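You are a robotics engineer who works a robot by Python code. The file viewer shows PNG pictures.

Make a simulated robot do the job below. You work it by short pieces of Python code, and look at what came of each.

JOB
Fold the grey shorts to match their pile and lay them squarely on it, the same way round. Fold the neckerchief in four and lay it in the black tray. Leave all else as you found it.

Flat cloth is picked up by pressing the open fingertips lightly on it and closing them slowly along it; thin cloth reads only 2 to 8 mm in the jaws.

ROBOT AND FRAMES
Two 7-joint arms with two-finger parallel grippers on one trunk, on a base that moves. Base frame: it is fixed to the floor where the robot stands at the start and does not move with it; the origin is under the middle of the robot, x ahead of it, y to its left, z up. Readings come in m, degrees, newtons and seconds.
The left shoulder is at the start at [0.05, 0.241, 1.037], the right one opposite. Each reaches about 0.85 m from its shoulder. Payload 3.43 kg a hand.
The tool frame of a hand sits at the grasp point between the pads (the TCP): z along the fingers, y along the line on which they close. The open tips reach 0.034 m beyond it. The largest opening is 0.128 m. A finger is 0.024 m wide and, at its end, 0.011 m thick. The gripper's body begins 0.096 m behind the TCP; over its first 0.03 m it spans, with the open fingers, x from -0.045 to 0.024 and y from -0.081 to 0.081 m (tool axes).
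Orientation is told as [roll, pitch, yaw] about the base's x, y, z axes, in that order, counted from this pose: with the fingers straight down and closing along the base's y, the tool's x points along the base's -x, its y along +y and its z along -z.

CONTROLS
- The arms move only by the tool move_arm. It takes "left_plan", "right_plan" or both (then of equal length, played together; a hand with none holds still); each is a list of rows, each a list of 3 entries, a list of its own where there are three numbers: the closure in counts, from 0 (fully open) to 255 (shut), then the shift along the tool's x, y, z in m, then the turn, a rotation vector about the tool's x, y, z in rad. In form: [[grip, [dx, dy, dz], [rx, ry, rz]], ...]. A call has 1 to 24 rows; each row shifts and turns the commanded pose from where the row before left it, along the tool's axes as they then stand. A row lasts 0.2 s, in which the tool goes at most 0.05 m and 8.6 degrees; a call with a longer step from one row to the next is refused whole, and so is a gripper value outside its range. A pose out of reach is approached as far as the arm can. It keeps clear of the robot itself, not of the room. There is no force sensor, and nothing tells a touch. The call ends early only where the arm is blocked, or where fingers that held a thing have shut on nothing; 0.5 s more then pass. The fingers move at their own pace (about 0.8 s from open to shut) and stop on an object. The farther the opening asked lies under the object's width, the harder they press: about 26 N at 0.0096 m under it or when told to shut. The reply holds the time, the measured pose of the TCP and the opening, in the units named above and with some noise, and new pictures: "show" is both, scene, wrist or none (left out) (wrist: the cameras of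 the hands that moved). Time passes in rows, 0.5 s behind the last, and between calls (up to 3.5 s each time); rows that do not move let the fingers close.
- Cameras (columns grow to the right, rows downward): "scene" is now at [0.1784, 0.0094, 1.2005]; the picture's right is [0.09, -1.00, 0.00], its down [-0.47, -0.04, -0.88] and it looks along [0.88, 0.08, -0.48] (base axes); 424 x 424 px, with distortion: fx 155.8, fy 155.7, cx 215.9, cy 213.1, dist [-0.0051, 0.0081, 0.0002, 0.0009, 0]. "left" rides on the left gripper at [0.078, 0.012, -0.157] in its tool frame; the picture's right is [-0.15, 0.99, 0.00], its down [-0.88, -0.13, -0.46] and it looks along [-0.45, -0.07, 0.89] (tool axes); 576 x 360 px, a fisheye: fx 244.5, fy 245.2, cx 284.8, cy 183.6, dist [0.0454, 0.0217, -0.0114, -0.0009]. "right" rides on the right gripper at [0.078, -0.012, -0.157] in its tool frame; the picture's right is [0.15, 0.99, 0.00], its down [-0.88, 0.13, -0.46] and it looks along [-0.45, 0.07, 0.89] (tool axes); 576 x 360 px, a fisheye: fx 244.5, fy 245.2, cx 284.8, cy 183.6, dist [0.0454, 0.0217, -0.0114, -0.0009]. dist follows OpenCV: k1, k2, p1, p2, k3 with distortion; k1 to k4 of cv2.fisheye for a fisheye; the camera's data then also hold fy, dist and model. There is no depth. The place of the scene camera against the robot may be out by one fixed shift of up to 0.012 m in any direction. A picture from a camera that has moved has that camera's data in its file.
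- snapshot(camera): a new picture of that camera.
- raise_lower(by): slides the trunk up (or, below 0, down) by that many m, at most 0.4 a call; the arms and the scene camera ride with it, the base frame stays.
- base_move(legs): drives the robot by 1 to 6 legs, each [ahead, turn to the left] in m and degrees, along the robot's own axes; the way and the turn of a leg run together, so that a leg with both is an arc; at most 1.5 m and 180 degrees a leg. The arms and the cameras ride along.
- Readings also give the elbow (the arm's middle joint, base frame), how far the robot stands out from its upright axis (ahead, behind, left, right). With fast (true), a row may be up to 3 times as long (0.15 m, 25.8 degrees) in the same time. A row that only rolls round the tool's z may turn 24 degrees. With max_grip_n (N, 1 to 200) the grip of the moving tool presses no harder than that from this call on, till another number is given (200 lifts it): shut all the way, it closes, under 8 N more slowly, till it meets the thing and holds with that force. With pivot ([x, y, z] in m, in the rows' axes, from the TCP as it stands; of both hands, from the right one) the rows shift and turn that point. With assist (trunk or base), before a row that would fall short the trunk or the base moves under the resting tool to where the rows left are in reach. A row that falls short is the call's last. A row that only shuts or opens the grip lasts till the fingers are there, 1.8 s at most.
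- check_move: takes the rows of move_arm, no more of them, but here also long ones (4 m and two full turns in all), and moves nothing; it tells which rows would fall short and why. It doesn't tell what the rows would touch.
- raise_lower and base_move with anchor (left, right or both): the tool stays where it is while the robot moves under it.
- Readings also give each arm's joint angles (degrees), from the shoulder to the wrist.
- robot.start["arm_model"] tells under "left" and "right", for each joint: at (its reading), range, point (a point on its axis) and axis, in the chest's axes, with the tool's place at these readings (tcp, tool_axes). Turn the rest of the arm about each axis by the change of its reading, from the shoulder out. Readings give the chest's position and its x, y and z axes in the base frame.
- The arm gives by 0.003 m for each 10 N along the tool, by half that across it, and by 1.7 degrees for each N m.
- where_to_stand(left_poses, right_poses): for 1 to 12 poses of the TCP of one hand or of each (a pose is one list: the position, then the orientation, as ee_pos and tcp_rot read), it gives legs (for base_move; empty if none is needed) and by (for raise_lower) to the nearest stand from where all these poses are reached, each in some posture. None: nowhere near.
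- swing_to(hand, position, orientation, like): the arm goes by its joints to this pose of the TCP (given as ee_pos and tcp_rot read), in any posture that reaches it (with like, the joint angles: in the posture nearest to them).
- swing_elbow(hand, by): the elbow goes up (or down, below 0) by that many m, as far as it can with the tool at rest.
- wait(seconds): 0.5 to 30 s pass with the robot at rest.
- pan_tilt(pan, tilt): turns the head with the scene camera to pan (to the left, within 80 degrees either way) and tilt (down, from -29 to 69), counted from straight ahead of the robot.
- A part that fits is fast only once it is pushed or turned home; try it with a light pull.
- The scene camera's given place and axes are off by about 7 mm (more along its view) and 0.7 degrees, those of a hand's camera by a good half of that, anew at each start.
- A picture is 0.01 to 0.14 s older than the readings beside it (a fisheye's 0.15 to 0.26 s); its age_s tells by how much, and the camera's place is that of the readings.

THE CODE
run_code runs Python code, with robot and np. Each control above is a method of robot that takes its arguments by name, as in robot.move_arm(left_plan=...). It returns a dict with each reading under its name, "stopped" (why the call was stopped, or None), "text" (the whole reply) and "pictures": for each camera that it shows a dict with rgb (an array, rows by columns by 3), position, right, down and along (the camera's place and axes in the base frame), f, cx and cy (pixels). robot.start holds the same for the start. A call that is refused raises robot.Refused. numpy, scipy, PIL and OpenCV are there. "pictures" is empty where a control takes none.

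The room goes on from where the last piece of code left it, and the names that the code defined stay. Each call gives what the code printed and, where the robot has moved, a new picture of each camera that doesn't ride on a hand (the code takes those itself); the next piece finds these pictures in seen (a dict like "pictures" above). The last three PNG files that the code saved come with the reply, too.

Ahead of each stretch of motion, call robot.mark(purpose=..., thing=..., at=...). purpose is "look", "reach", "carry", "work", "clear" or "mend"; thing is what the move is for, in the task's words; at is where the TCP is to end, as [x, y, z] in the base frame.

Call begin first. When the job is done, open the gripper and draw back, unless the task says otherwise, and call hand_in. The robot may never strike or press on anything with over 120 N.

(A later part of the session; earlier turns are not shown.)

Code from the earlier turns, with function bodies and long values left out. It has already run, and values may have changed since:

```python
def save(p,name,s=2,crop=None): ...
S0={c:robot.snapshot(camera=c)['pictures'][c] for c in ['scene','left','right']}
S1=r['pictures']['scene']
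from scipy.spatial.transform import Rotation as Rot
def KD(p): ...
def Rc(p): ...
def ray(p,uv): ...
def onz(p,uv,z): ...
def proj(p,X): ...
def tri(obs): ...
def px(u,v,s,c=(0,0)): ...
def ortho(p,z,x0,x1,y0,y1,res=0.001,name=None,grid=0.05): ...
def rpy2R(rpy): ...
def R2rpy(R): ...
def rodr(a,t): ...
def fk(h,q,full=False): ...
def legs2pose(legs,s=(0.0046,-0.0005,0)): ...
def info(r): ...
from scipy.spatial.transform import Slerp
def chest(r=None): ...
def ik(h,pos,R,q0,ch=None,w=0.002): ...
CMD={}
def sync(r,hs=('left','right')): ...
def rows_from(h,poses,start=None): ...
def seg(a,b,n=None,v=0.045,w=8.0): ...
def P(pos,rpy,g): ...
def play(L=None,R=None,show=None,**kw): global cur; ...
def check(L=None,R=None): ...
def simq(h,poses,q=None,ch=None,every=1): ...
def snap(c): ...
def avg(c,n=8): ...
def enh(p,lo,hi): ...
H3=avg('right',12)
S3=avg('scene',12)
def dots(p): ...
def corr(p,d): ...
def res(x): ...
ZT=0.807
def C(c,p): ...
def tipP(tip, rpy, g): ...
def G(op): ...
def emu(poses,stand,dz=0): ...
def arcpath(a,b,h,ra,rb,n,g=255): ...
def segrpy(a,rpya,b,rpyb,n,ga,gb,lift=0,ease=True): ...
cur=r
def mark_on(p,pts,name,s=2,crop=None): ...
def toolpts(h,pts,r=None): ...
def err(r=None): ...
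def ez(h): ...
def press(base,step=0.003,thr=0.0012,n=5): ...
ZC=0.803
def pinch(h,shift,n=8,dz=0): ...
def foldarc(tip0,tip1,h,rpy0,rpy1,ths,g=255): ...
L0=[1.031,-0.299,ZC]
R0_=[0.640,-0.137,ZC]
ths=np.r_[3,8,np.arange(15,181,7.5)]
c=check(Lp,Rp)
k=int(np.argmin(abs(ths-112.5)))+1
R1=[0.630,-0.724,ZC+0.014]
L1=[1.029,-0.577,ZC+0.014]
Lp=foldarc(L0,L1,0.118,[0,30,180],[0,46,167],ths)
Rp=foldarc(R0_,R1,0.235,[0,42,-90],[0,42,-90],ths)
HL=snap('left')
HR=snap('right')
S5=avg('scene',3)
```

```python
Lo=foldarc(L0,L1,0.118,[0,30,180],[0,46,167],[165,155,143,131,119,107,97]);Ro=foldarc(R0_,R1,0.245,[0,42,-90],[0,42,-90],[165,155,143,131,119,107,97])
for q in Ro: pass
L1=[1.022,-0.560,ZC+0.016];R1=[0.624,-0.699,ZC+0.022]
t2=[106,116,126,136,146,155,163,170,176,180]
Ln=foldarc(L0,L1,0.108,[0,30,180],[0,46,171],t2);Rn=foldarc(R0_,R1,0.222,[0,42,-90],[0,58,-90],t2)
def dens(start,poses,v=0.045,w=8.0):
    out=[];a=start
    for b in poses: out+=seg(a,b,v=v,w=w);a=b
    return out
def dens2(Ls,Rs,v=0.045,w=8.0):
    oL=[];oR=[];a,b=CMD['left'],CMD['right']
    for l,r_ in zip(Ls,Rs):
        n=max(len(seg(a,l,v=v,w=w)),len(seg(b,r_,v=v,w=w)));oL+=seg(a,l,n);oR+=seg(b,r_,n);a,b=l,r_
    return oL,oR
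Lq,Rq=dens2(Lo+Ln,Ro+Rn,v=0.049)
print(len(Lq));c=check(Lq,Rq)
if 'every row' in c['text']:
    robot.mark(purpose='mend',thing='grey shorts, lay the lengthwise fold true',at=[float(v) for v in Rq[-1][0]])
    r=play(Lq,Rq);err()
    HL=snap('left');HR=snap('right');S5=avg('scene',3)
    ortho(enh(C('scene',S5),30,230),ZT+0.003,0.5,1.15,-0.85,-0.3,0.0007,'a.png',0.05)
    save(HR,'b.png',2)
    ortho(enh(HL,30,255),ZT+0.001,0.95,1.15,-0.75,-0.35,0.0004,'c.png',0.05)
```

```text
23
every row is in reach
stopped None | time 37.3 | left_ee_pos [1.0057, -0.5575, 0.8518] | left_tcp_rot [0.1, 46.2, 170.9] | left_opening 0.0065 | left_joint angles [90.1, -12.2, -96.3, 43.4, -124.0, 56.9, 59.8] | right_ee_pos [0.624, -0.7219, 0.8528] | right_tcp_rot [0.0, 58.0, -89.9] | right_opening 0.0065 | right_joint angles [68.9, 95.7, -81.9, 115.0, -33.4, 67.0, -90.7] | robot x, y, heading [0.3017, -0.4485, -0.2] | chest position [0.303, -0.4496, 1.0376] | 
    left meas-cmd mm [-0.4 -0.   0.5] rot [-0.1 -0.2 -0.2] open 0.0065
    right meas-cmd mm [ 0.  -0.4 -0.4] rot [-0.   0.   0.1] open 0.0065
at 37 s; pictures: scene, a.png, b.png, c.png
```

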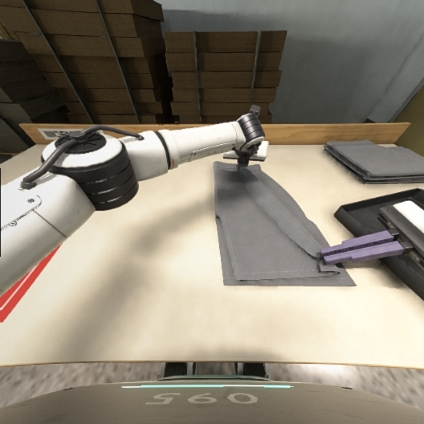

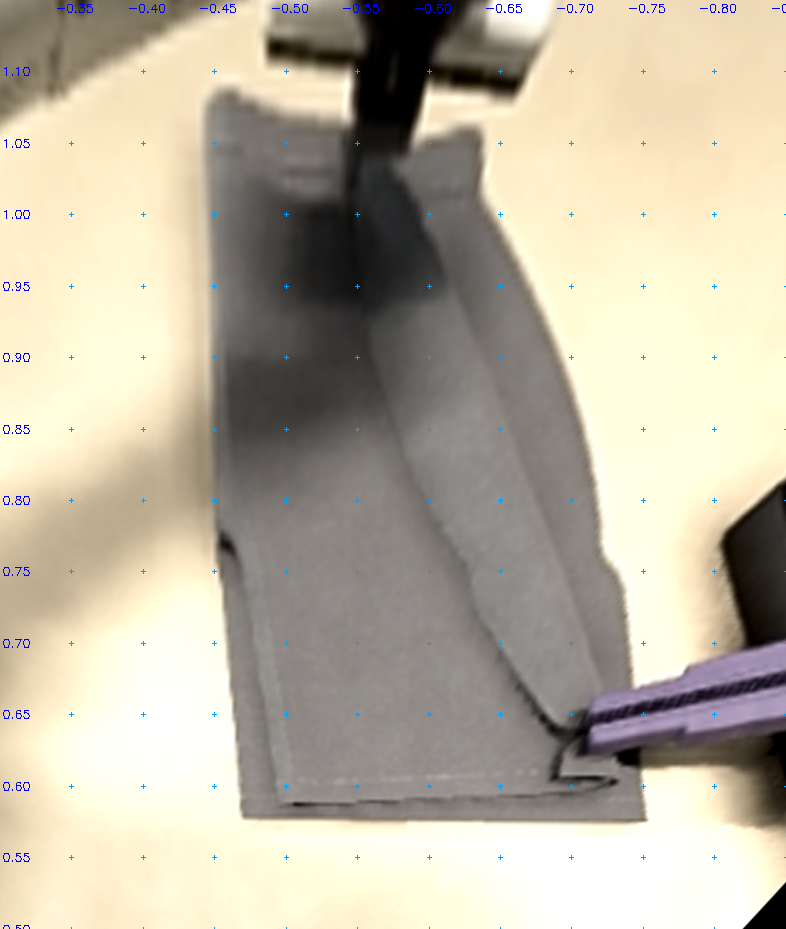

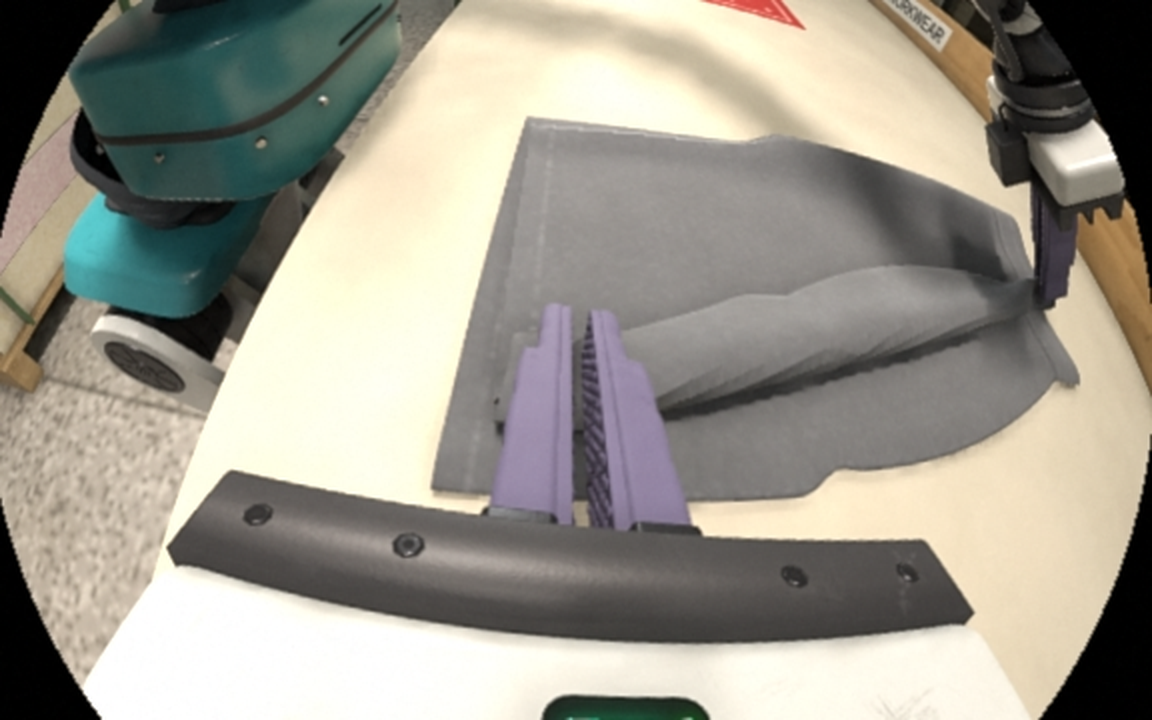

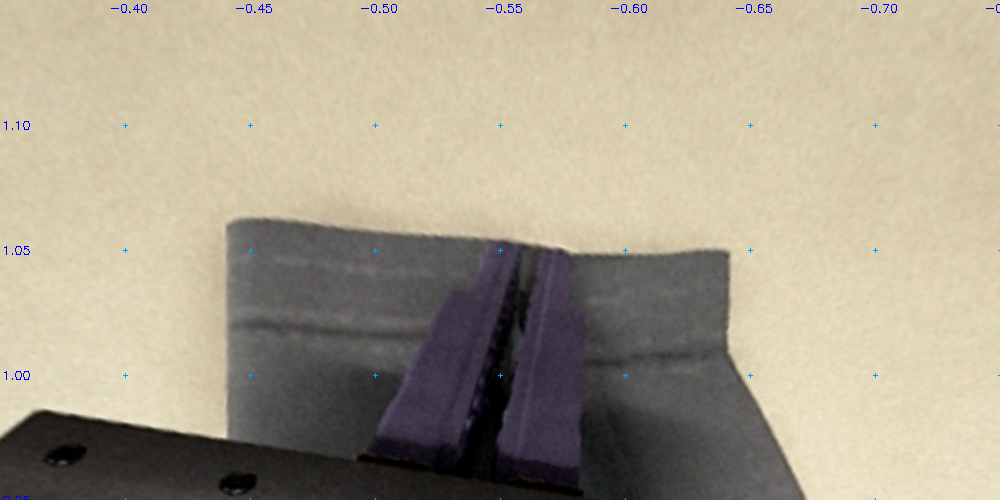

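```python
def sh(h,d,g=None,rpy=None):
    p,R,g0=CMD[h];return [p+np.array(d,float),R if rpy is None else rpy2R(rpy),g0 if g is None else g]
robot.mark(purpose='clear',thing='grey shorts',at=[0.63,-0.78,0.93])
Lq=[sh('left',[0,-0.008,0.012]),sh('left',[0,-0.016,0.022]),sh('left',[0,-0.018,0.024],G(.035)),sh('left',[0,-0.02,0.026],G(.035)),sh('left',[0,-0.024,0.03],G(.035)),sh('left',[-0.01,-0.035,0.05],G(.035)),sh('left',[-0.025,-0.04,0.085],G(.046))]
Rq=[sh('right',[0,-0.008,0.012]),sh('right',[0,-0.016,0.022]),sh('right',[0,-0.018,0.024],G(.035)),sh('right',[0,-0.02,0.026],G(.035)),sh('right',[0,-0.028,0.03],G(.035)),sh('right',[0,-0.05,0.05],G(.035),[0,52,-90]),sh('right',[0.01,-0.06,0.08],G(.046),[0,45,-90])]
c=check(Lq,Rq)
if 'every row' in c['text']:
    r=play(Lq,Rq);err()
    HL=snap('left');HR=snap('right');S5=avg('scene',3)
    ortho(enh(C('scene',S5),30,230),ZT+0.003,0.5,1.15,-0.85,-0.3,0.0007,'a.png',0.05)
    save(HR,'b.png',2);save(HL,'c.png',2)
```

```text
left hand would fall short: row 5, 6 (row 5: the arm would meet the robot's body; short by 0.004 m and 0.0 degrees; the last pose is in reach with the trunk moved by 0.05 m; with assist the robot looks for a place from which the rows are in reach)
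at 37 s; pictures: scene
```

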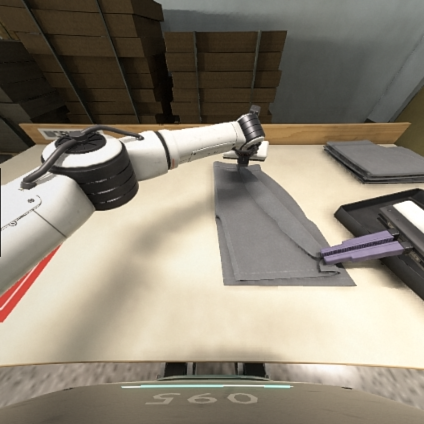

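```python
Lq=[sh('left',[0,-0.008,0.012]),sh('left',[0,-0.014,0.022]),sh('left',[0,-0.016,0.024],G(.035)),sh('left',[0,-0.016,0.026],G(.035)),sh('left',[0,-0.016,0.032],G(.035)),sh('left',[-0.005,-0.014,0.055],G(.035)),sh('left',[-0.015,-0.002,0.088],G(.046))]
c=check(Lq,Rq)
if 'every row' in c['text']:
    r=play(Lq,Rq);err()
    HL=snap('left');HR=snap('right');S5=avg('scene',3)
    ortho(enh(C('scene',S5),30,230),ZT+0.003,0.5,1.15,-0.85,-0.3,0.0007,'a.png',0.05)
    save(HR,'b.png',2);save(HL,'c.png',2)
```

```text
every row is in reach
stopped None | time 39.5 | left_ee_pos [0.9899, -0.5594, 0.9397] | left_tcp_rot [0.2, 46.0, 170.9] | left_opening 0.0464 | left_joint angles [98.7, -10.5, -91.3, 48.2, -118.9, 65.1, 57.2] | right_ee_pos [0.6344, -0.7823, 0.9333] | right_tcp_rot [0.2, 44.8, -89.9] | right_opening 0.0464 | right_joint angles [82.1, 95.2, -70.8, 109.0, -42.5, 87.6, -72.7] | robot x, y, heading [0.3017, -0.4485, -0.2] | chest position [0.3032, -0.4496, 1.0371] | 
    left meas-cmd mm [-1.2  0.1  0.4] rot [-0.1  0.  -0.2] open 0.0464
    right meas-cmd mm [ 0.4 -0.8  0.1] rot [-0.2 -0.1 -0. ] open 0.0464
at 40 s; pictures: scene, a.png, b.png, c.png
```

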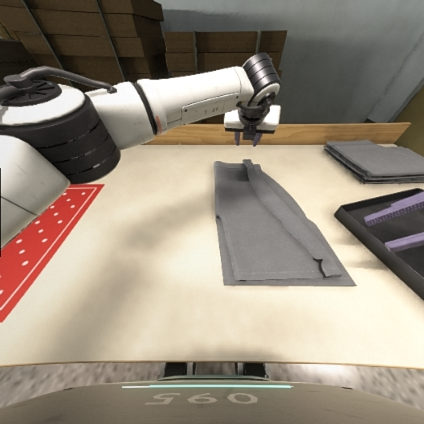

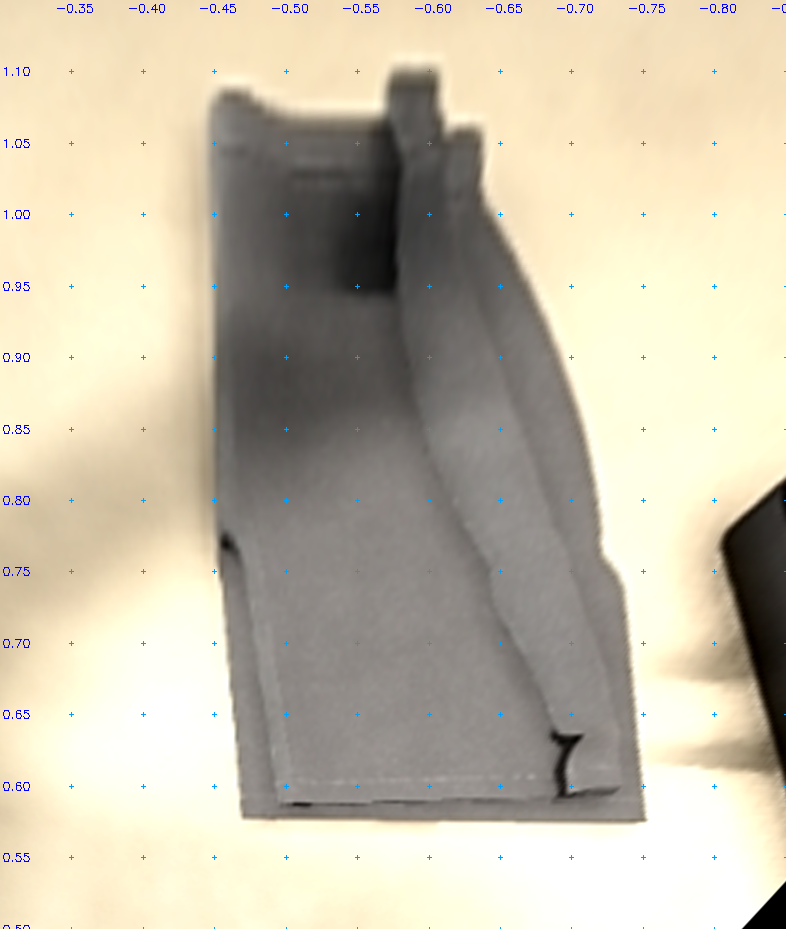

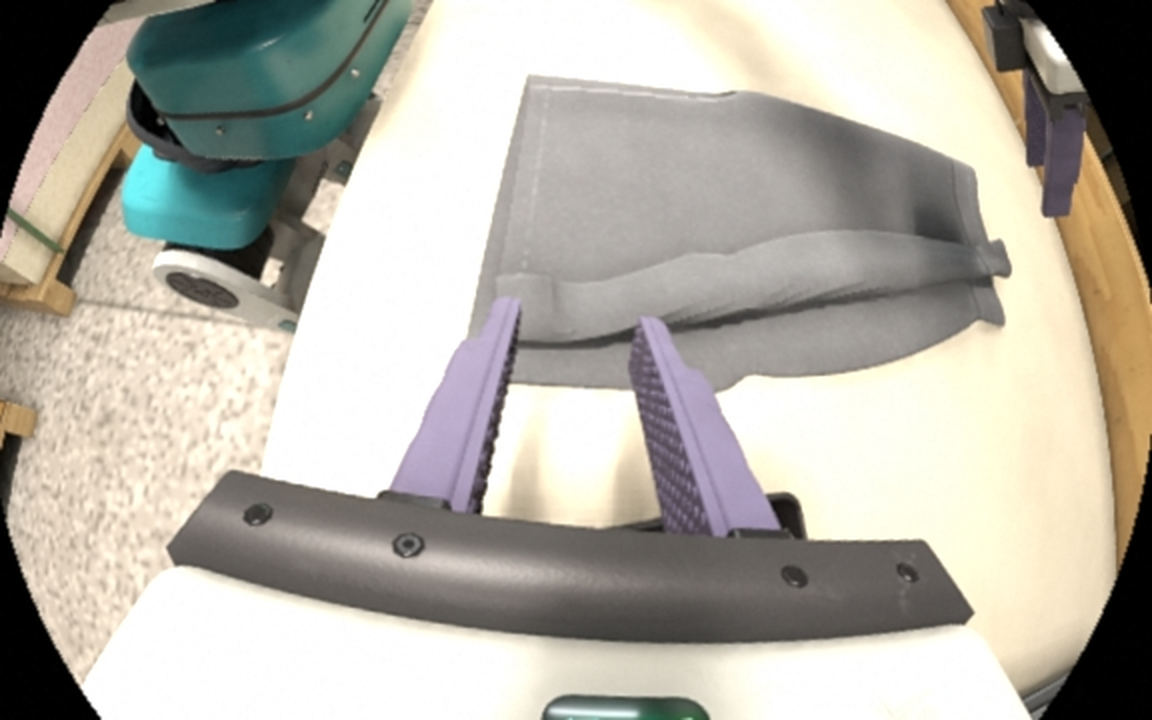

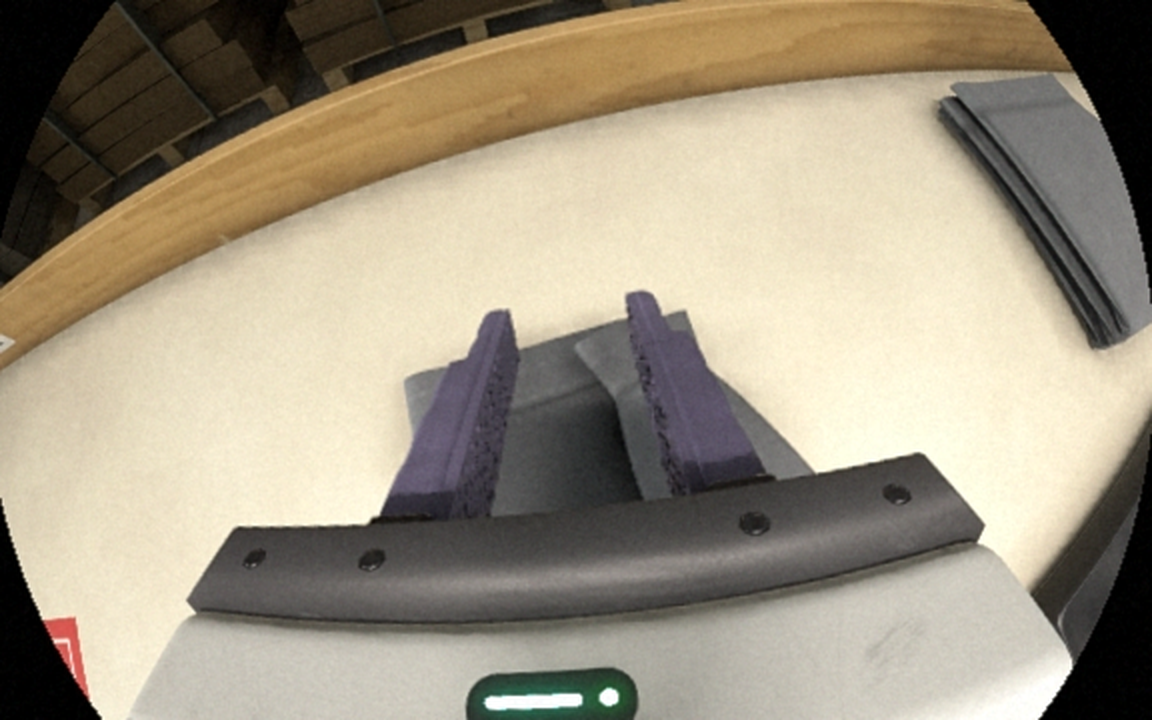

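```python
d=np.array([0.31,-0.95,0]);s0=np.array([0.793,-0.585,0.810]);rp=[0,0,-72]
pre=tipP(s0+[0,0,0.035],rp,0)
Rq=segrpy(CMD['right'][0],R2rpy(CMD['right'][1]),pre[0],rp,8,CMD['right'][2],0,lift=0.02)+[tipP(s0+[0,0,0.012],rp,0),tipP(s0,rp,0)]
Lw=P([0.80,-0.30,0.95],[0,0,270],G(.046))
Lq=segrpy(CMD['left'][0],[0,46,171],Lw[0],[0,0,270],14,CMD['left'][2],G(.046),lift=0.02)
Rq=[[*CMD['right']]]*4+Rq
Rq=segrpy(CMD['right'][0],R2rpy(CMD['right'][1]),pre[0],rp,12,CMD['right'][2],0,lift=0.02)+[tipP(s0+[0,0,0.012],rp,0),tipP(s0,rp,0)]
sw=[tipP(s0+d*t+[0,0,max(0,t-0.105)*0.25],rp,0) for t in np.arange(0.015,0.151,0.015)]
c=check(Lq,Rq+sw)
if 'every row' in c['text']:
    robot.mark(purpose='mend',thing='grey shorts, curled hip edge',at=[float(v) for v in sw[-1][0]])
    r=play(Lq,Rq+sw[:4]);err()
    HL=snap('left');HR=snap('right');S5=avg('scene',3)
    save(S5,'a.png',6,(190,130,400,310));save(HR,'b.png',2);save(HL,'c.png',2)
```

```text
every row is in reach
stopped None | time 43.6 | left_ee_pos [0.7989, -0.3, 0.95] | left_tcp_rot [0.0, 0.2, -90.0] | left_opening 0.0464 | left_joint angles [109.6, 30.6, -91.8, 84.7, -74.0, 99.7, 145.4] | right_ee_pos [0.8125, -0.6427, 0.844] | right_tcp_rot [0.2, 0.0, -71.8] | right_opening 0.1281 | right_joint angles [90.8, 37.3, -83.6, 88.8, -89.6, 96.7, -56.8] | robot x, y, heading [0.3017, -0.4485, -0.2] | chest position [0.3032, -0.4496, 1.0383] | 
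    left meas-cmd mm [-1.1  0.   0. ] rot [ 0.2 -0.   0. ] open 0.0464
    right meas-cmd mm [ 0.9 -0.7 -0. ] rot [ 0.1 -0.2  0.2] open 0.1281
at 44 s; pictures: scene, a.png, b.png, c.png
```

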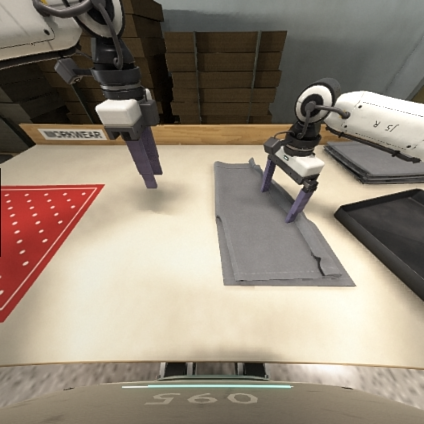

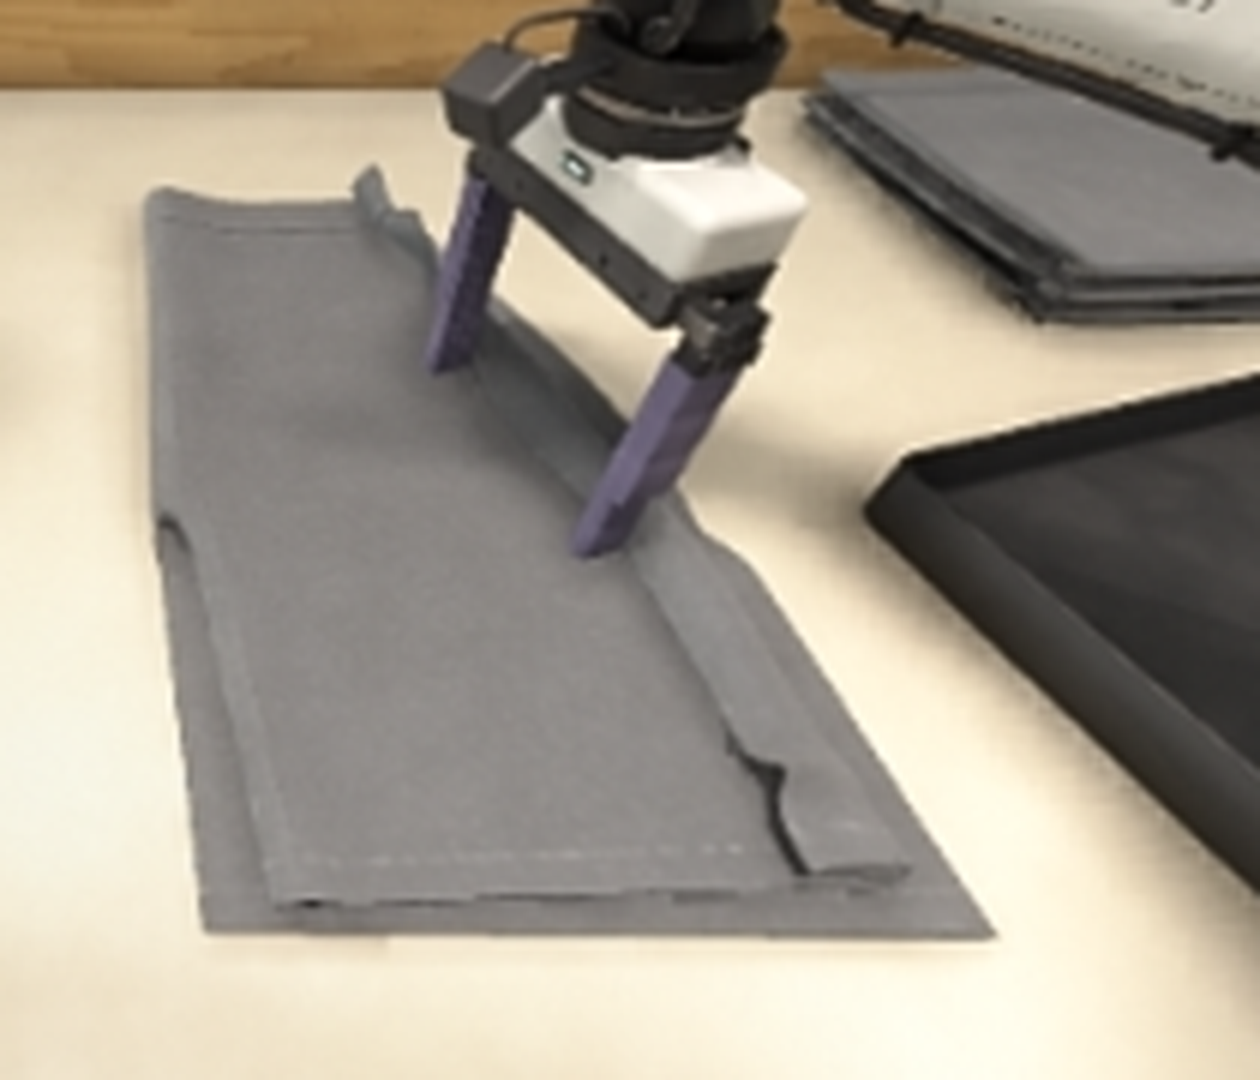

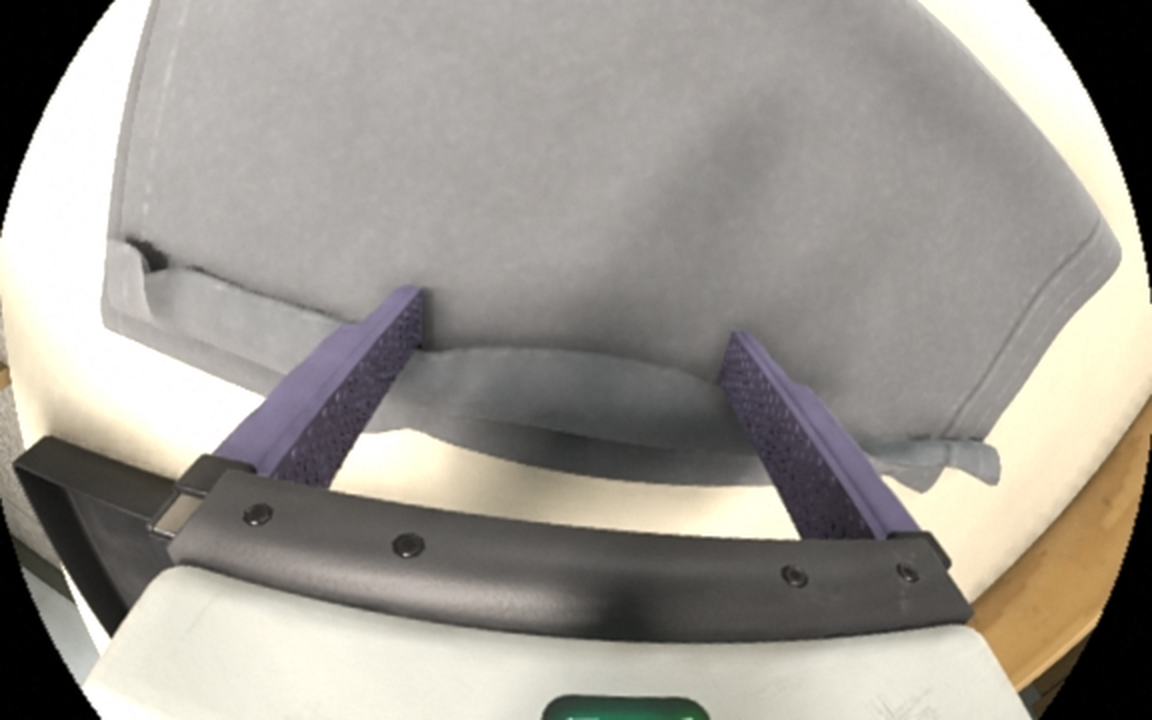

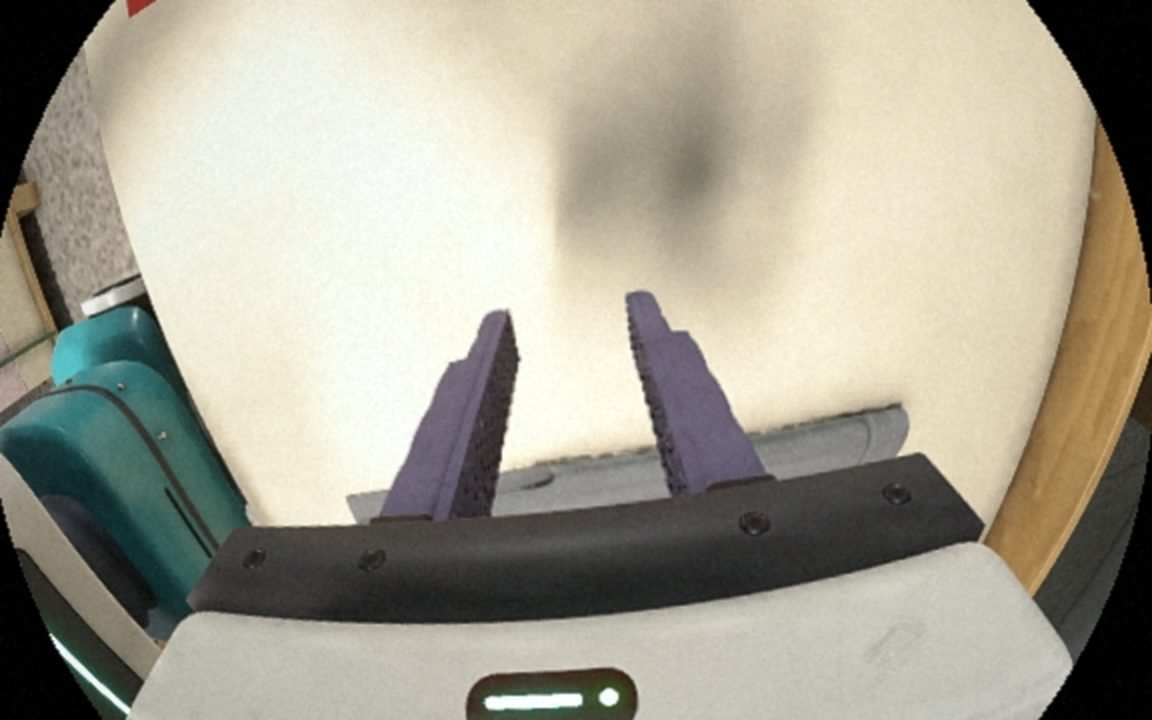

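```python
sw=[tipP(s0+d*t+[0,0,max(0,t-0.125)*0.3],rp,0) for t in np.arange(0.075,0.166,0.015)]
r=play(None,sw+[tipP(s0+d*0.17+[0,0,0.04],rp,0)]);err()
HR=snap('right');S5=avg('scene',3)
save(S5,'a.png',6,(190,130,400,310));save(HR,'b.png',2)
ortho(enh(C('scene',S5),30,230),ZT+0.002,0.5,1.15,-0.85,-0.3,0.0007,'c.png',0.05)
```

```text
stopped None | time 45.8 | left_ee_pos [0.799, -0.3001, 0.9499] | left_tcp_rot [0.0, 0.2, -90.0] | left_opening 0.0464 | left_joint angles [109.6, 30.6, -91.8, 84.7, -74.0, 99.7, 145.4] | right_ee_pos [0.8461, -0.7467, 0.8837] | right_tcp_rot [0.1, 0.0, -71.8] | right_opening 0.1281 | right_joint angles [94.4, 43.7, -81.9, 76.9, -89.5, 101.5, -74.9] | robot x, y, heading [0.3017, -0.4485, -0.2] | chest position [0.3033, -0.4496, 1.0383] | 
    left meas-cmd mm [-1.  -0.1 -0.1] rot [ 0.2 -0.   0. ] open 0.0464
    right meas-cmd mm [ 0.4 -0.2 -0.3] rot [ 0.  -0.1  0.2] open 0.1281
at 46 s; pictures: scene, a.png, b.png, c.png
```

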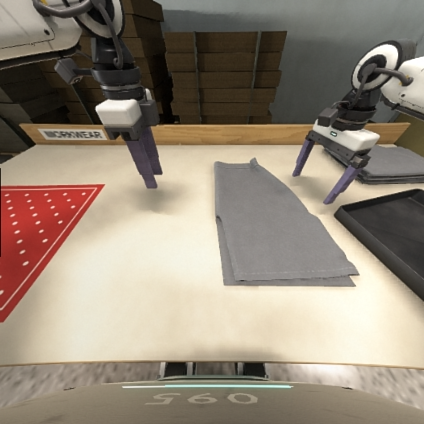

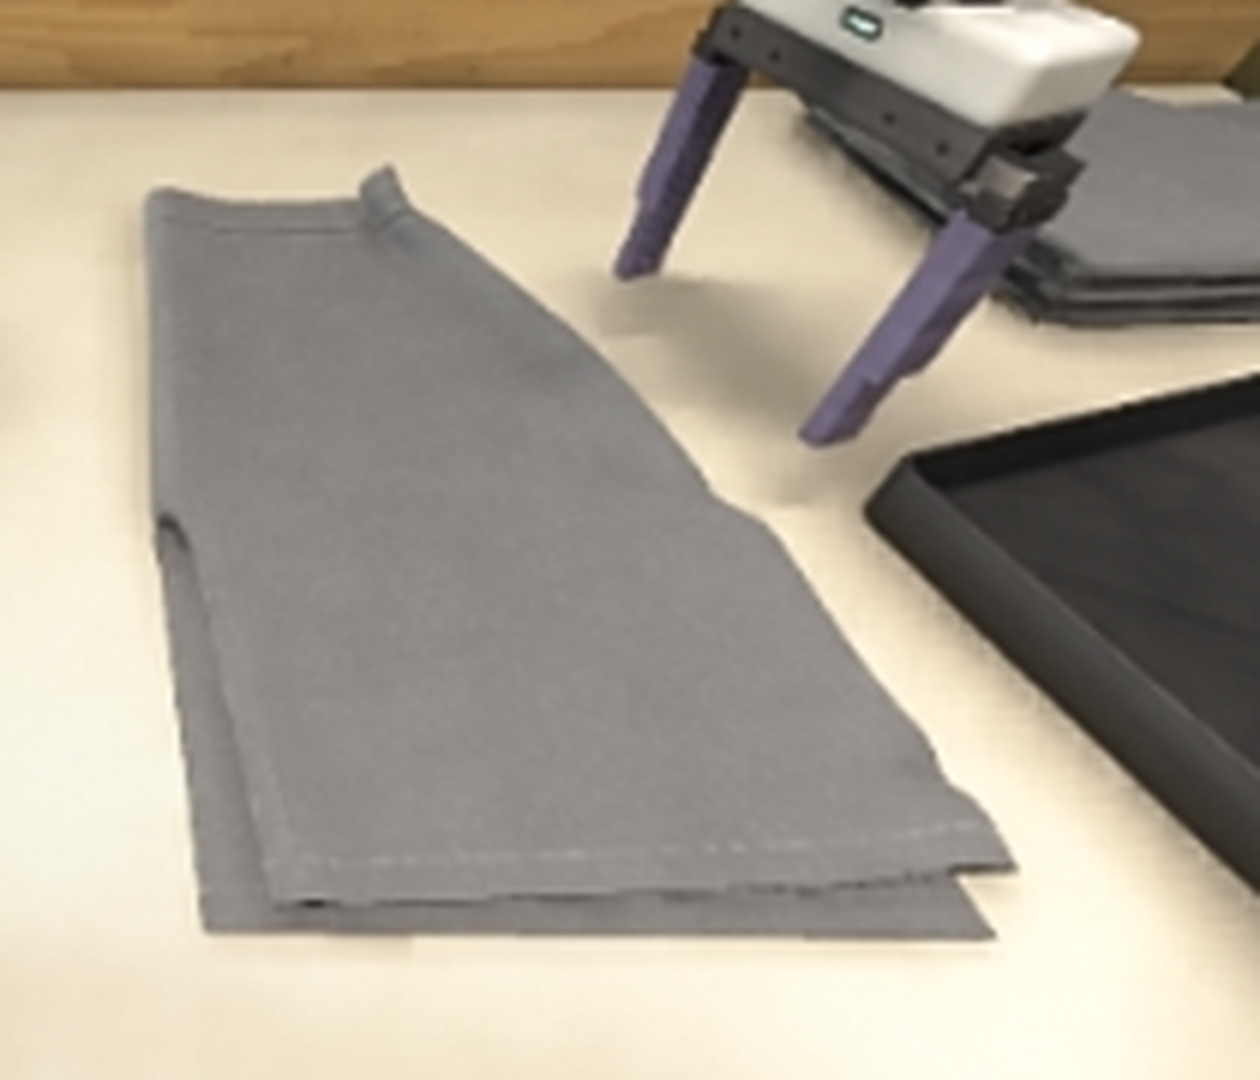

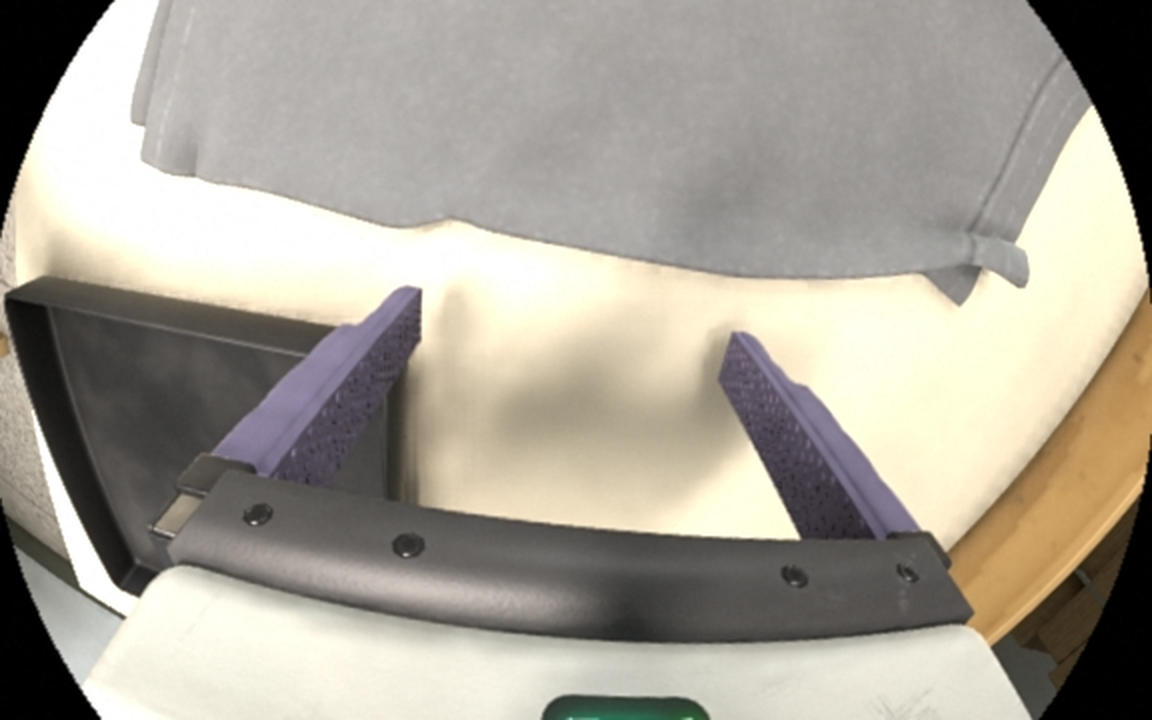

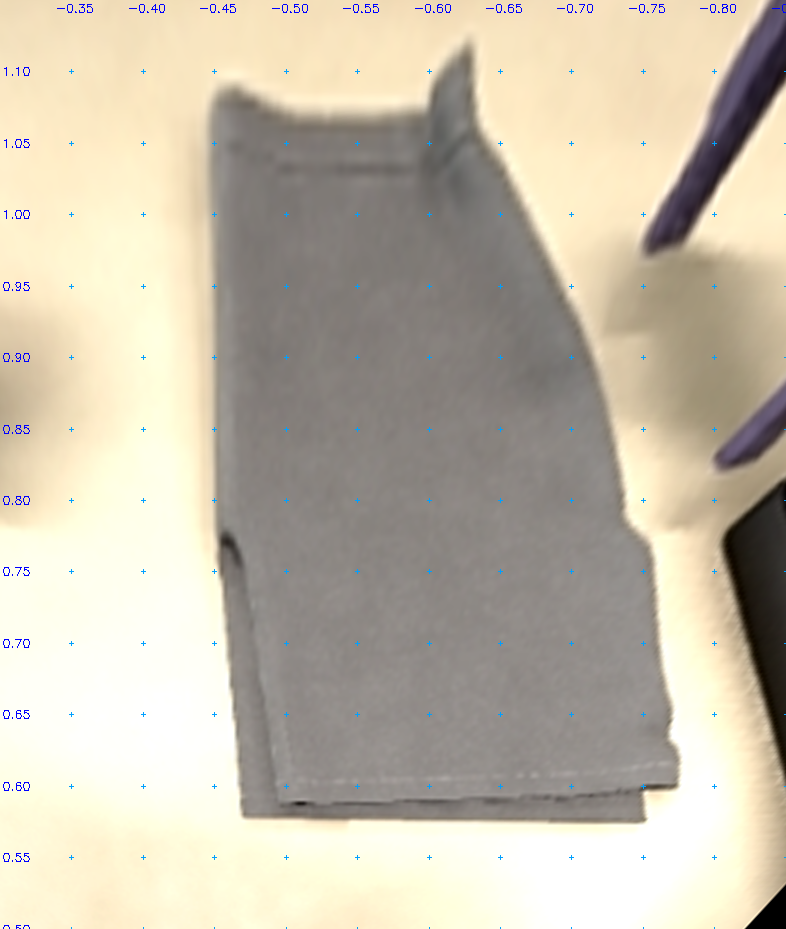

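```python
a=C('scene',S3);b=C('scene',S1)
print('green table corner',onz(a,[px(965,537,2.5),px(657,432,2.5)],0.81).round(2))
print('table corner',onz(a,[px(941,572,2.5)],0.80).round(3),onz(b,[px(872,463,2.5)],0.80).round(3))
print('right leg foot',onz(b,[px(752,660,2.5),px(793,628,2.5)],0.0).round(2),onz(S0['right'],[px(168,208,2),px(102,207,2),px(778,282,2)],0.0).round(2))
print('backboard',tri([(H3,px(581,552,2.5)),(a,px(601,408,2.5))]),tri([(H3,px(594,474,2.5)),(a,px(601,437,2.5))]))
here=tuple(cur['robot x, y, heading'])
for x in (1.10,1.13,1.16,1.18):
    Lx=P([x,-1.01,1.12],[0,0,0],0);R_=Rot.from_euler('y',-85,degrees=True).as_matrix()@rpy2R([0,0,-90])
    e=R2rpy(R_).tolist()
    r=robot.where_to_stand(left_poses=[[x,-1.01,1.12]+e],right_poses=[[x+0.013,-1.22,1.12]+e])
    print(x,None if r['legs'] is None else (r['legs'],legs2pose(r['legs'],here)),r['by'])
```

```text
green table corner [[ 0.45 -1.47  0.81]
 [ 1.17 -1.5   0.81]]
table corner [[ 0.449 -1.33   0.8  ]] [[ 0.444 -1.318  0.8  ]]
right leg foot [[ 0.51 -1.28  0.  ]
 [ 0.5  -1.57  0.  ]] [[ 0.51 -1.28  0.  ]
 [ 0.51 -1.58  0.  ]
 [ 0.52  0.42  0.  ]]
backboard (array([ 1.2874, -1.3664,  0.8831]), [0.0039, 0.0039]) (array([ 1.2456, -1.336 ,  0.8089]), [0.0022, 0.0022])
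1.1 None None
1.13 None None
1.16 None None
1.18 None None
at 46 s; pictures: scene
```

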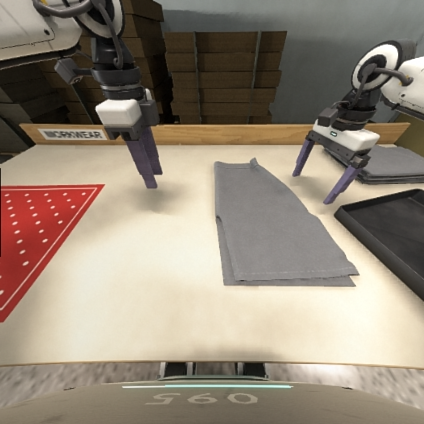

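```python
for y in (-0.75,-0.9,-1.0,-1.05,-1.125,-1.2,-1.3):
  for x in (0.8,0.9,0.93):
    r=robot.where_to_stand(left_poses=[[x,y+0.24,0.85,0,0,-90]],right_poses=[[x,y-0.24,0.85,0,0,-90]])
    print(y,x,None if r['legs'] is None else (legs2pose(r['legs'],here)),r['by'],end=' ; ')
  print()
def Rf_(pitch,yaw=0,side=0):
    return Rot.from_euler('z',yaw,degrees=True).as_matrix()@Rot.from_euler('y',-pitch,degrees=True).as_matrix()@Rot.from_euler('x',side,degrees=True).as_matrix()@rpy2R([0,0,-90])
def tp_(tip,R,g=255): return [np.array(tip,float)-0.034*R[:,2],R,g]
for st,dz in [((0.305,-1.15,3),0.0),((0.305,-1.15,3),0.07)]:
  for xt in (1.16,1.18,1.20):
    Ls=[tp_([0.95,-1.025,1.18],Rf_(45,3)),tp_([xt,-1.012,1.15],Rf_(88,3)),tp_([xt-0.05,-1.015,1.06],Rf_(78,3)),tp_([1.04,-1.02,0.95],Rf_(58,3)),tp_([0.945,-1.026,0.86],Rf_(30,3))]
    Rs=[[p+[0.011,-0.211,0],R,g] for p,R,g in Ls]
    Le,Re=emu(Ls,st,dz),emu(Rs,st,dz)
    print(st,dz,xt,end=' ');check(Le,Re)
  simq('left',Le);simq('right',Re)
```

```text
-0.75 0.8 [ 0.301 -0.598 -0.2  ] 0.1 ; -0.75 0.9 [ 0.301 -0.748 -0.2  ] 0.1 ; -0.75 0.93 [ 1.426 -0.752 -0.2  ] 0.1 ; 
-0.9 0.8 [ 0.301 -0.748 -0.2  ] 0.1 ; -0.9 0.9 [ 0.3   -0.898 -0.2  ] 0.1 ; -0.9 0.93 [ 1.35  -0.902 -0.2  ] -0.1 ; 
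-1.0 0.8 [ 0.3   -0.823 -0.2  ] 0.1 ; -1.0 0.9 [ 0.3   -0.973 -0.2  ] 0.1 ; -1.0 0.93 [ 1.35  -0.978 -0.2  ] -0.1 ; 
-1.05 0.8 [ 0.3   -0.898 -0.2  ] 0.1 ; -1.05 0.9 [ 0.3   -0.973 -0.2  ] 0.1 ; -1.05 0.93 [ 1.424 -1.053 -0.2  ] 0.1 ; 
-1.125 0.8 [ 0.3   -0.973 -0.2  ] 0.1 ; -1.125 0.9 [ 0.3   -0.973 -0.2  ] 0.1 ; -1.125 0.93 [ 1.424 -1.053 -0.2  ] 0.1 ; 
-1.2 0.8 [ 0.3   -0.973 -0.2  ] 0.1 ; -1.2 0.9 None None ; -1.2 0.93 [ 1.424 -1.053 -0.2  ] 0.1 ; 
-1.3 0.8 [ 0.3   -0.973 -0.2  ] 0.1 ; -1.3 0.9 None None ; -1.3 0.93 None None ; 
(0.305, -1.15, 3) 0.0 1.16 every row is in reach
(0.305, -1.15, 3) 0.0 1.18 every row is in reach
(0.305, -1.15, 3) 0.0 1.2 every row is in reach
0 [ 0.93  -0.36   1.204] [130.  14. -91.  60. -93.  85. 137.] 0.0 0.0
1 [ 1.171 -0.361  1.151] [ 103.  -10. -113.    9. -122.   22.  148.] 0.0009 0.1
2 [ 1.121 -0.361  1.067] [ 108.    9. -111.   53. -141.   41.  171.] 0.0001 0.0
3 [ 1.016 -0.36   0.968] [ 111.   19. -112.   81. -126.   56.  170.] 0.0 0.0
4 [ 0.932 -0.361  0.889] [ 108.   21. -106.   82.  -99.   69.  154.] 0.0 0.0
0 [ 0.93  -0.572  1.204] [ 122.   17.  -76.   63. -106.   93.  -46.] 0.0 0.0
1 [ 1.17  -0.572  1.151] [ 102.   -0.  -92.   23. -147.   27.  -28.] 0.0001 0.0
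2 [ 1.121 -0.573  1.067] [ 100.   15.  -94.   57. -149.   44.  -19.] 0.0 0.0
3 [ 1.015 -0.572  0.968] [ 101.   26.  -96.   84. -134.   63.  -19.] 0.0 0.0
4 [ 0.931 -0.572  0.889] [  98.   27.  -92.   84. -109.   77.  -30.] 0.0 0.0
(0.305, -1.15, 3) 0.07 1.16 left hand would fall short: row 2 (row 2: joint 5, 7 at its end (1 is at the shoulder); short by 0.005 m and 2.0 degrees; another posture of the arm reaches the last pose; with assist the robot looks for a place from which the rows are in reach)
(0.305, -1.15, 3) 0.07 1.18 every row is in reach
(0.305, -1.15, 3) 0.07 1.2 every row is in reach
0 [ 0.93  -0.36   1.134] [124.  20. -91.  75. -99.  82. 146.] 0.0 0.0
1 [ 1.171 -0.361  1.081] [  97.   -1.  -98.   27. -161.   28.  171.] 0.0001 0.0
2 [ 1.121 -0.361  0.997] [  94.   12.  -96.   56. -159.   45.  171.] 0.0 0.0
3 [ 1.015 -0.36   0.898] [  93.   22.  -98.   82. -143.   61.  168.] 0.0 0.0
4 [ 0.932 -0.361  0.819] [  91.   22.  -94.   83. -116.   73.  155.] 0.0 0.0
0 [ 0.93  -0.572  1.134] [ 113.   23.  -75.   77. -111.   91.  -38.] 0.0 0.0
1 [ 1.17  -0.572  1.081] [  97.    5.  -95.   33. -163.   29.  -10.] 0.0001 0.0
2 [ 1.121 -0.573  0.997] [  95.   16.  -97.   59. -159.   43.   -9.] 0.0 0.0
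3 [ 1.015 -0.572  0.898] [  95.   26. -100.   85. -142.   59.  -12.] 0.0 0.0
4 [ 0.931 -0.572  0.819] [  93.   27.  -96.   85. -114.   70.  -26.] 0.0 0.0
at 46 s; pictures: scene
```

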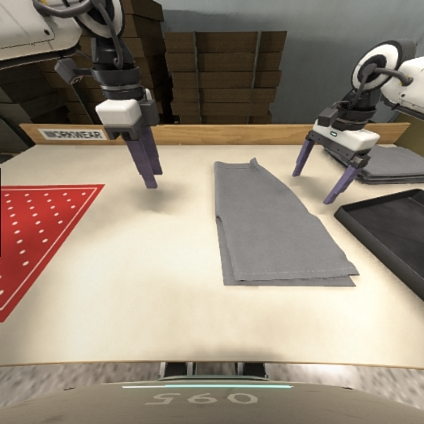

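```python
def Rz(a): return Rot.from_euler('z',a,degrees=True).as_matrix()
def Ry(a): return Rot.from_euler('y',a,degrees=True).as_matrix()
def Rx(a): return Rot.from_euler('x',a,degrees=True).as_matrix()
def Rh(pitch,yaw,side,roll): return Rz(yaw)@Ry(-pitch)@Rx(side)@rpy2R([0,0,roll])
print(Rh(0,0,-20,90)[:,2])
def layplan(xt,roll,sideL=-18,sideR=3):
    K=[(0.90,1.15,30),(1.03,1.14,58),(xt,1.10,86),(xt-0.04,1.06,80),(1.08,1.0,68),(1.02,0.94,55),(0.945,0.86,35)]
    Ls=[tp_([x,-1.026+(x-0.945)*0.055,z],Rh(p,3,sideL,roll)) for x,z,p in K]
    Rs=[tp_([x+0.011,-1.237+(x-0.945)*0.055,z],Rh(p,3,sideR,-90)) for x,z,p in K]
    return Ls,Rs
for roll in (270,90):
  for dz in (0.0,0.05):
    for xt in (1.17,1.19):
        Ls,Rs=layplan(xt,roll);st=(0.308,-0.975,-3)
        Le,Re=emu(Ls,st,dz),emu(Rs,st,dz)
        pre=[P([0.8,-0.35,0.95],[0,0,a],0) for a in np.linspace(270,roll,3)]
        print(roll,dz,xt,end=' ');check(pre+Le,[CMD['right']]*3+Re)
    if dz==0:
        simq('left',pre+Le)
simq('right',Re);
```

```text
[ 0.         -0.34202014 -0.93969262]
270 0.0 1.17 every row is in reach
270 0.0 1.19 every row is in reach
0 [ 0.8  -0.35  0.95] [109.  23. -91.  81. -73.  99. 149.] 0.0 0.0
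1 [ 0.8  -0.35  0.95] [109.  23. -91.  81. -73.  99. 149.] 0.0 0.0
2 [ 0.8  -0.35  0.95] [109.  23. -91.  81. -73.  99. 149.] 0.0 0.0
3 [ 0.88  -0.465  1.178] [127.   6. -84.  54. -80.  87. 144.] 0.0 0.0
4 [ 0.998 -0.453  1.157] [ 120.   10.  -93.   63. -105.   60.  147.] 0.0 0.0
5 [ 1.153 -0.436  1.102] [ 101.   -3. -101.   28. -143.   21.  159.] 0.0 0.0
6 [ 1.113 -0.44   1.065] [ 102.    6. -100.   52. -147.   33.  168.] 0.0 0.0
7 [ 1.046 -0.448  1.012] [ 103.   14. -101.   72. -139.   46.  170.] 0.0 0.0
8 [ 0.989 -0.453  0.958] [ 103.   17. -100.   82. -128.   53.  170.] 0.0 0.0
9 [ 0.922 -0.46   0.886] [ 100.   18.  -97.   86. -110.   60.  166.] 0.0 0.0
270 0.05 1.17 every row is in reach
270 0.05 1.19 every row is in reach
90 0.0 1.17 every row is in reach
90 0.0 1.19 every row is in reach
0 [ 0.8  -0.35  0.95] [109.  23. -91.  81. -73.  99. 149.] 0.0 0.0
1 [ 0.8  -0.35  0.95] [106.  23. -86.  81. -77. 102.  60.] 0.0 0.0
2 [ 0.8  -0.35  0.95] [103.  23. -82.  81. -80. 105. -30.] 0.0 0.0
3 [ 0.88  -0.465  1.178] [122.   5. -75.  54. -88.  91. -36.] 0.0 0.0
4 [ 0.998 -0.453  1.157] [ 115.   10.  -84.   63. -112.   64.  -35.] 0.0 0.0
5 [ 1.153 -0.436  1.102] [  99.   -3.  -93.   28. -147.   22.  -25.] 0.0 0.0
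6 [ 1.113 -0.44   1.065] [  98.    7.  -92.   52. -150.   35.  -18.] 0.0 0.0
7 [ 1.046 -0.448  1.012] [  98.   14.  -93.   72. -142.   49.  -15.] 0.0 0.0
8 [ 0.989 -0.453  0.958] [  98.   17.  -92.   82. -131.   58.  -14.] 0.0 0.0
9 [ 0.922 -0.46   0.886] [  94.   18.  -90.   86. -115.   65.  -16.] 0.0 0.0
90 0.05 1.17 every row is in reach
90 0.05 1.19 every row is in reach
0 [ 0.902 -0.687  1.129] [115.  35. -73.  69. -94.  99. -62.] 0.0 0.0
1 [ 1.02  -0.675  1.108] [ 103.   37.  -74.   75. -114.   64.  -58.] 0.0 0.0
2 [ 1.174 -0.659  1.052] [  87.   18.  -70.   38. -143.   16.  -55.] 0.0 0.0
3 [ 1.135 -0.663  1.016] [  82.   27.  -68.   58. -148.   28.  -48.] 0.0 0.0
4 [ 1.067 -0.67   0.963] [  79.   38.  -70.   78. -141.   43.  -46.] 0.0 0.0
5 [ 1.011 -0.676  0.909] [  79.   44.  -72.   88. -132.   54.  -47.] 0.0 0.0
6 [ 0.944 -0.683  0.838] [  78.   45.  -74.   90. -118.   68.  -51.] 0.0 0.0
at 46 s; pictures: scene
```

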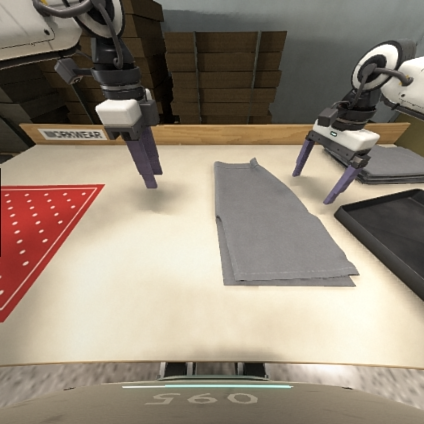

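```python
print(tri([(C('scene',S5),px(388,165,6,(190,130))),(HR,px(1027,285,2))]),tri([(C('scene',S5),px(365,232,6,(190,130))),(HR,px(972,235,2))]))
rp=[-22,0,-85]
print(rpy2R(rp)[:,2])
def tipY(tip,R,g):
    # lowest point is the outer edge of the lower finger
    op=0.128*(1-g/255);sy=-np.sign(R[2,1])*(op/2+0.009) if abs(R[2,1])>0.05 else 0
    return [np.array(tip,float)-R@np.array([0,sy,0.034]),R,g]
Rs=Rh(22,0,0,-90)
A=tipY([1.025,-0.565,0.845],Rs,255)
Rq=seg(CMD['right'],[A[0]*0.5+CMD['right'][0]*0.5+[0,0,0.02],Slerp([0,1],Rot.from_matrix([CMD['right'][1],Rs]))(0.5).as_matrix(),150],3)
Rq+=seg(Rq[-1],A,4)
Rq+=[tipY(p,Rs,255) for p in ([1.026,-0.572,0.825],[1.026,-0.585,0.816],[1.026,-0.60,0.813],[1.026,-0.615,0.811],[1.026,-0.628,0.8095],[1.026,-0.632,0.8065],[1.026,-0.632,0.8065],[1.022,-0.634,0.83],[1.0,-0.645,0.86])]
c=check(None,Rq)
if 'every row' in c['text']:
    robot.mark(purpose='mend',thing='grey shorts, standing waist corner',at=[float(v) for v in Rq[-3][0]])
    r=play(None,Rq);err()
    HR=snap('right');S5=avg('scene',3)
    save(S5,'a.png',6,(190,130,400,310));save(HR,'b.png',2)
```

```text
(array([ 1.0551, -0.61  ,  0.845 ]), [0.001, 0.001]) (array([ 1.0403, -0.5996,  0.8021]), [0.0, 0.0])
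[-0.3731811  -0.03264912 -0.92718385]
every row is in reach
stopped None | time 49.5 | left_ee_pos [0.7993, -0.3001, 0.9497] | left_tcp_rot [0.0, 0.2, -90.0] | left_opening 0.0464 | left_joint angles [109.6, 30.5, -91.8, 84.7, -74.0, 99.7, 145.4] | right_ee_pos [0.9962, -0.6452, 0.8951] | right_tcp_rot [22.2, 0.0, -89.9] | right_opening 0.0 | right_joint angles [94.8, 21.7, -83.4, 54.2, -103.1, 80.5, -57.6] | robot x, y, heading [0.3017, -0.4485, -0.2] | chest position [0.3034, -0.4494, 1.0383] | 
    left meas-cmd mm [-0.7 -0.1 -0.3] rot [ 0.2 -0.   0. ] open 0.0464
    right meas-cmd mm [ 0.6 -0.2  0.2] rot [ 0.  -0.2  0.1] open 0.0
at 49 s; pictures: scene, a.png, b.png
```

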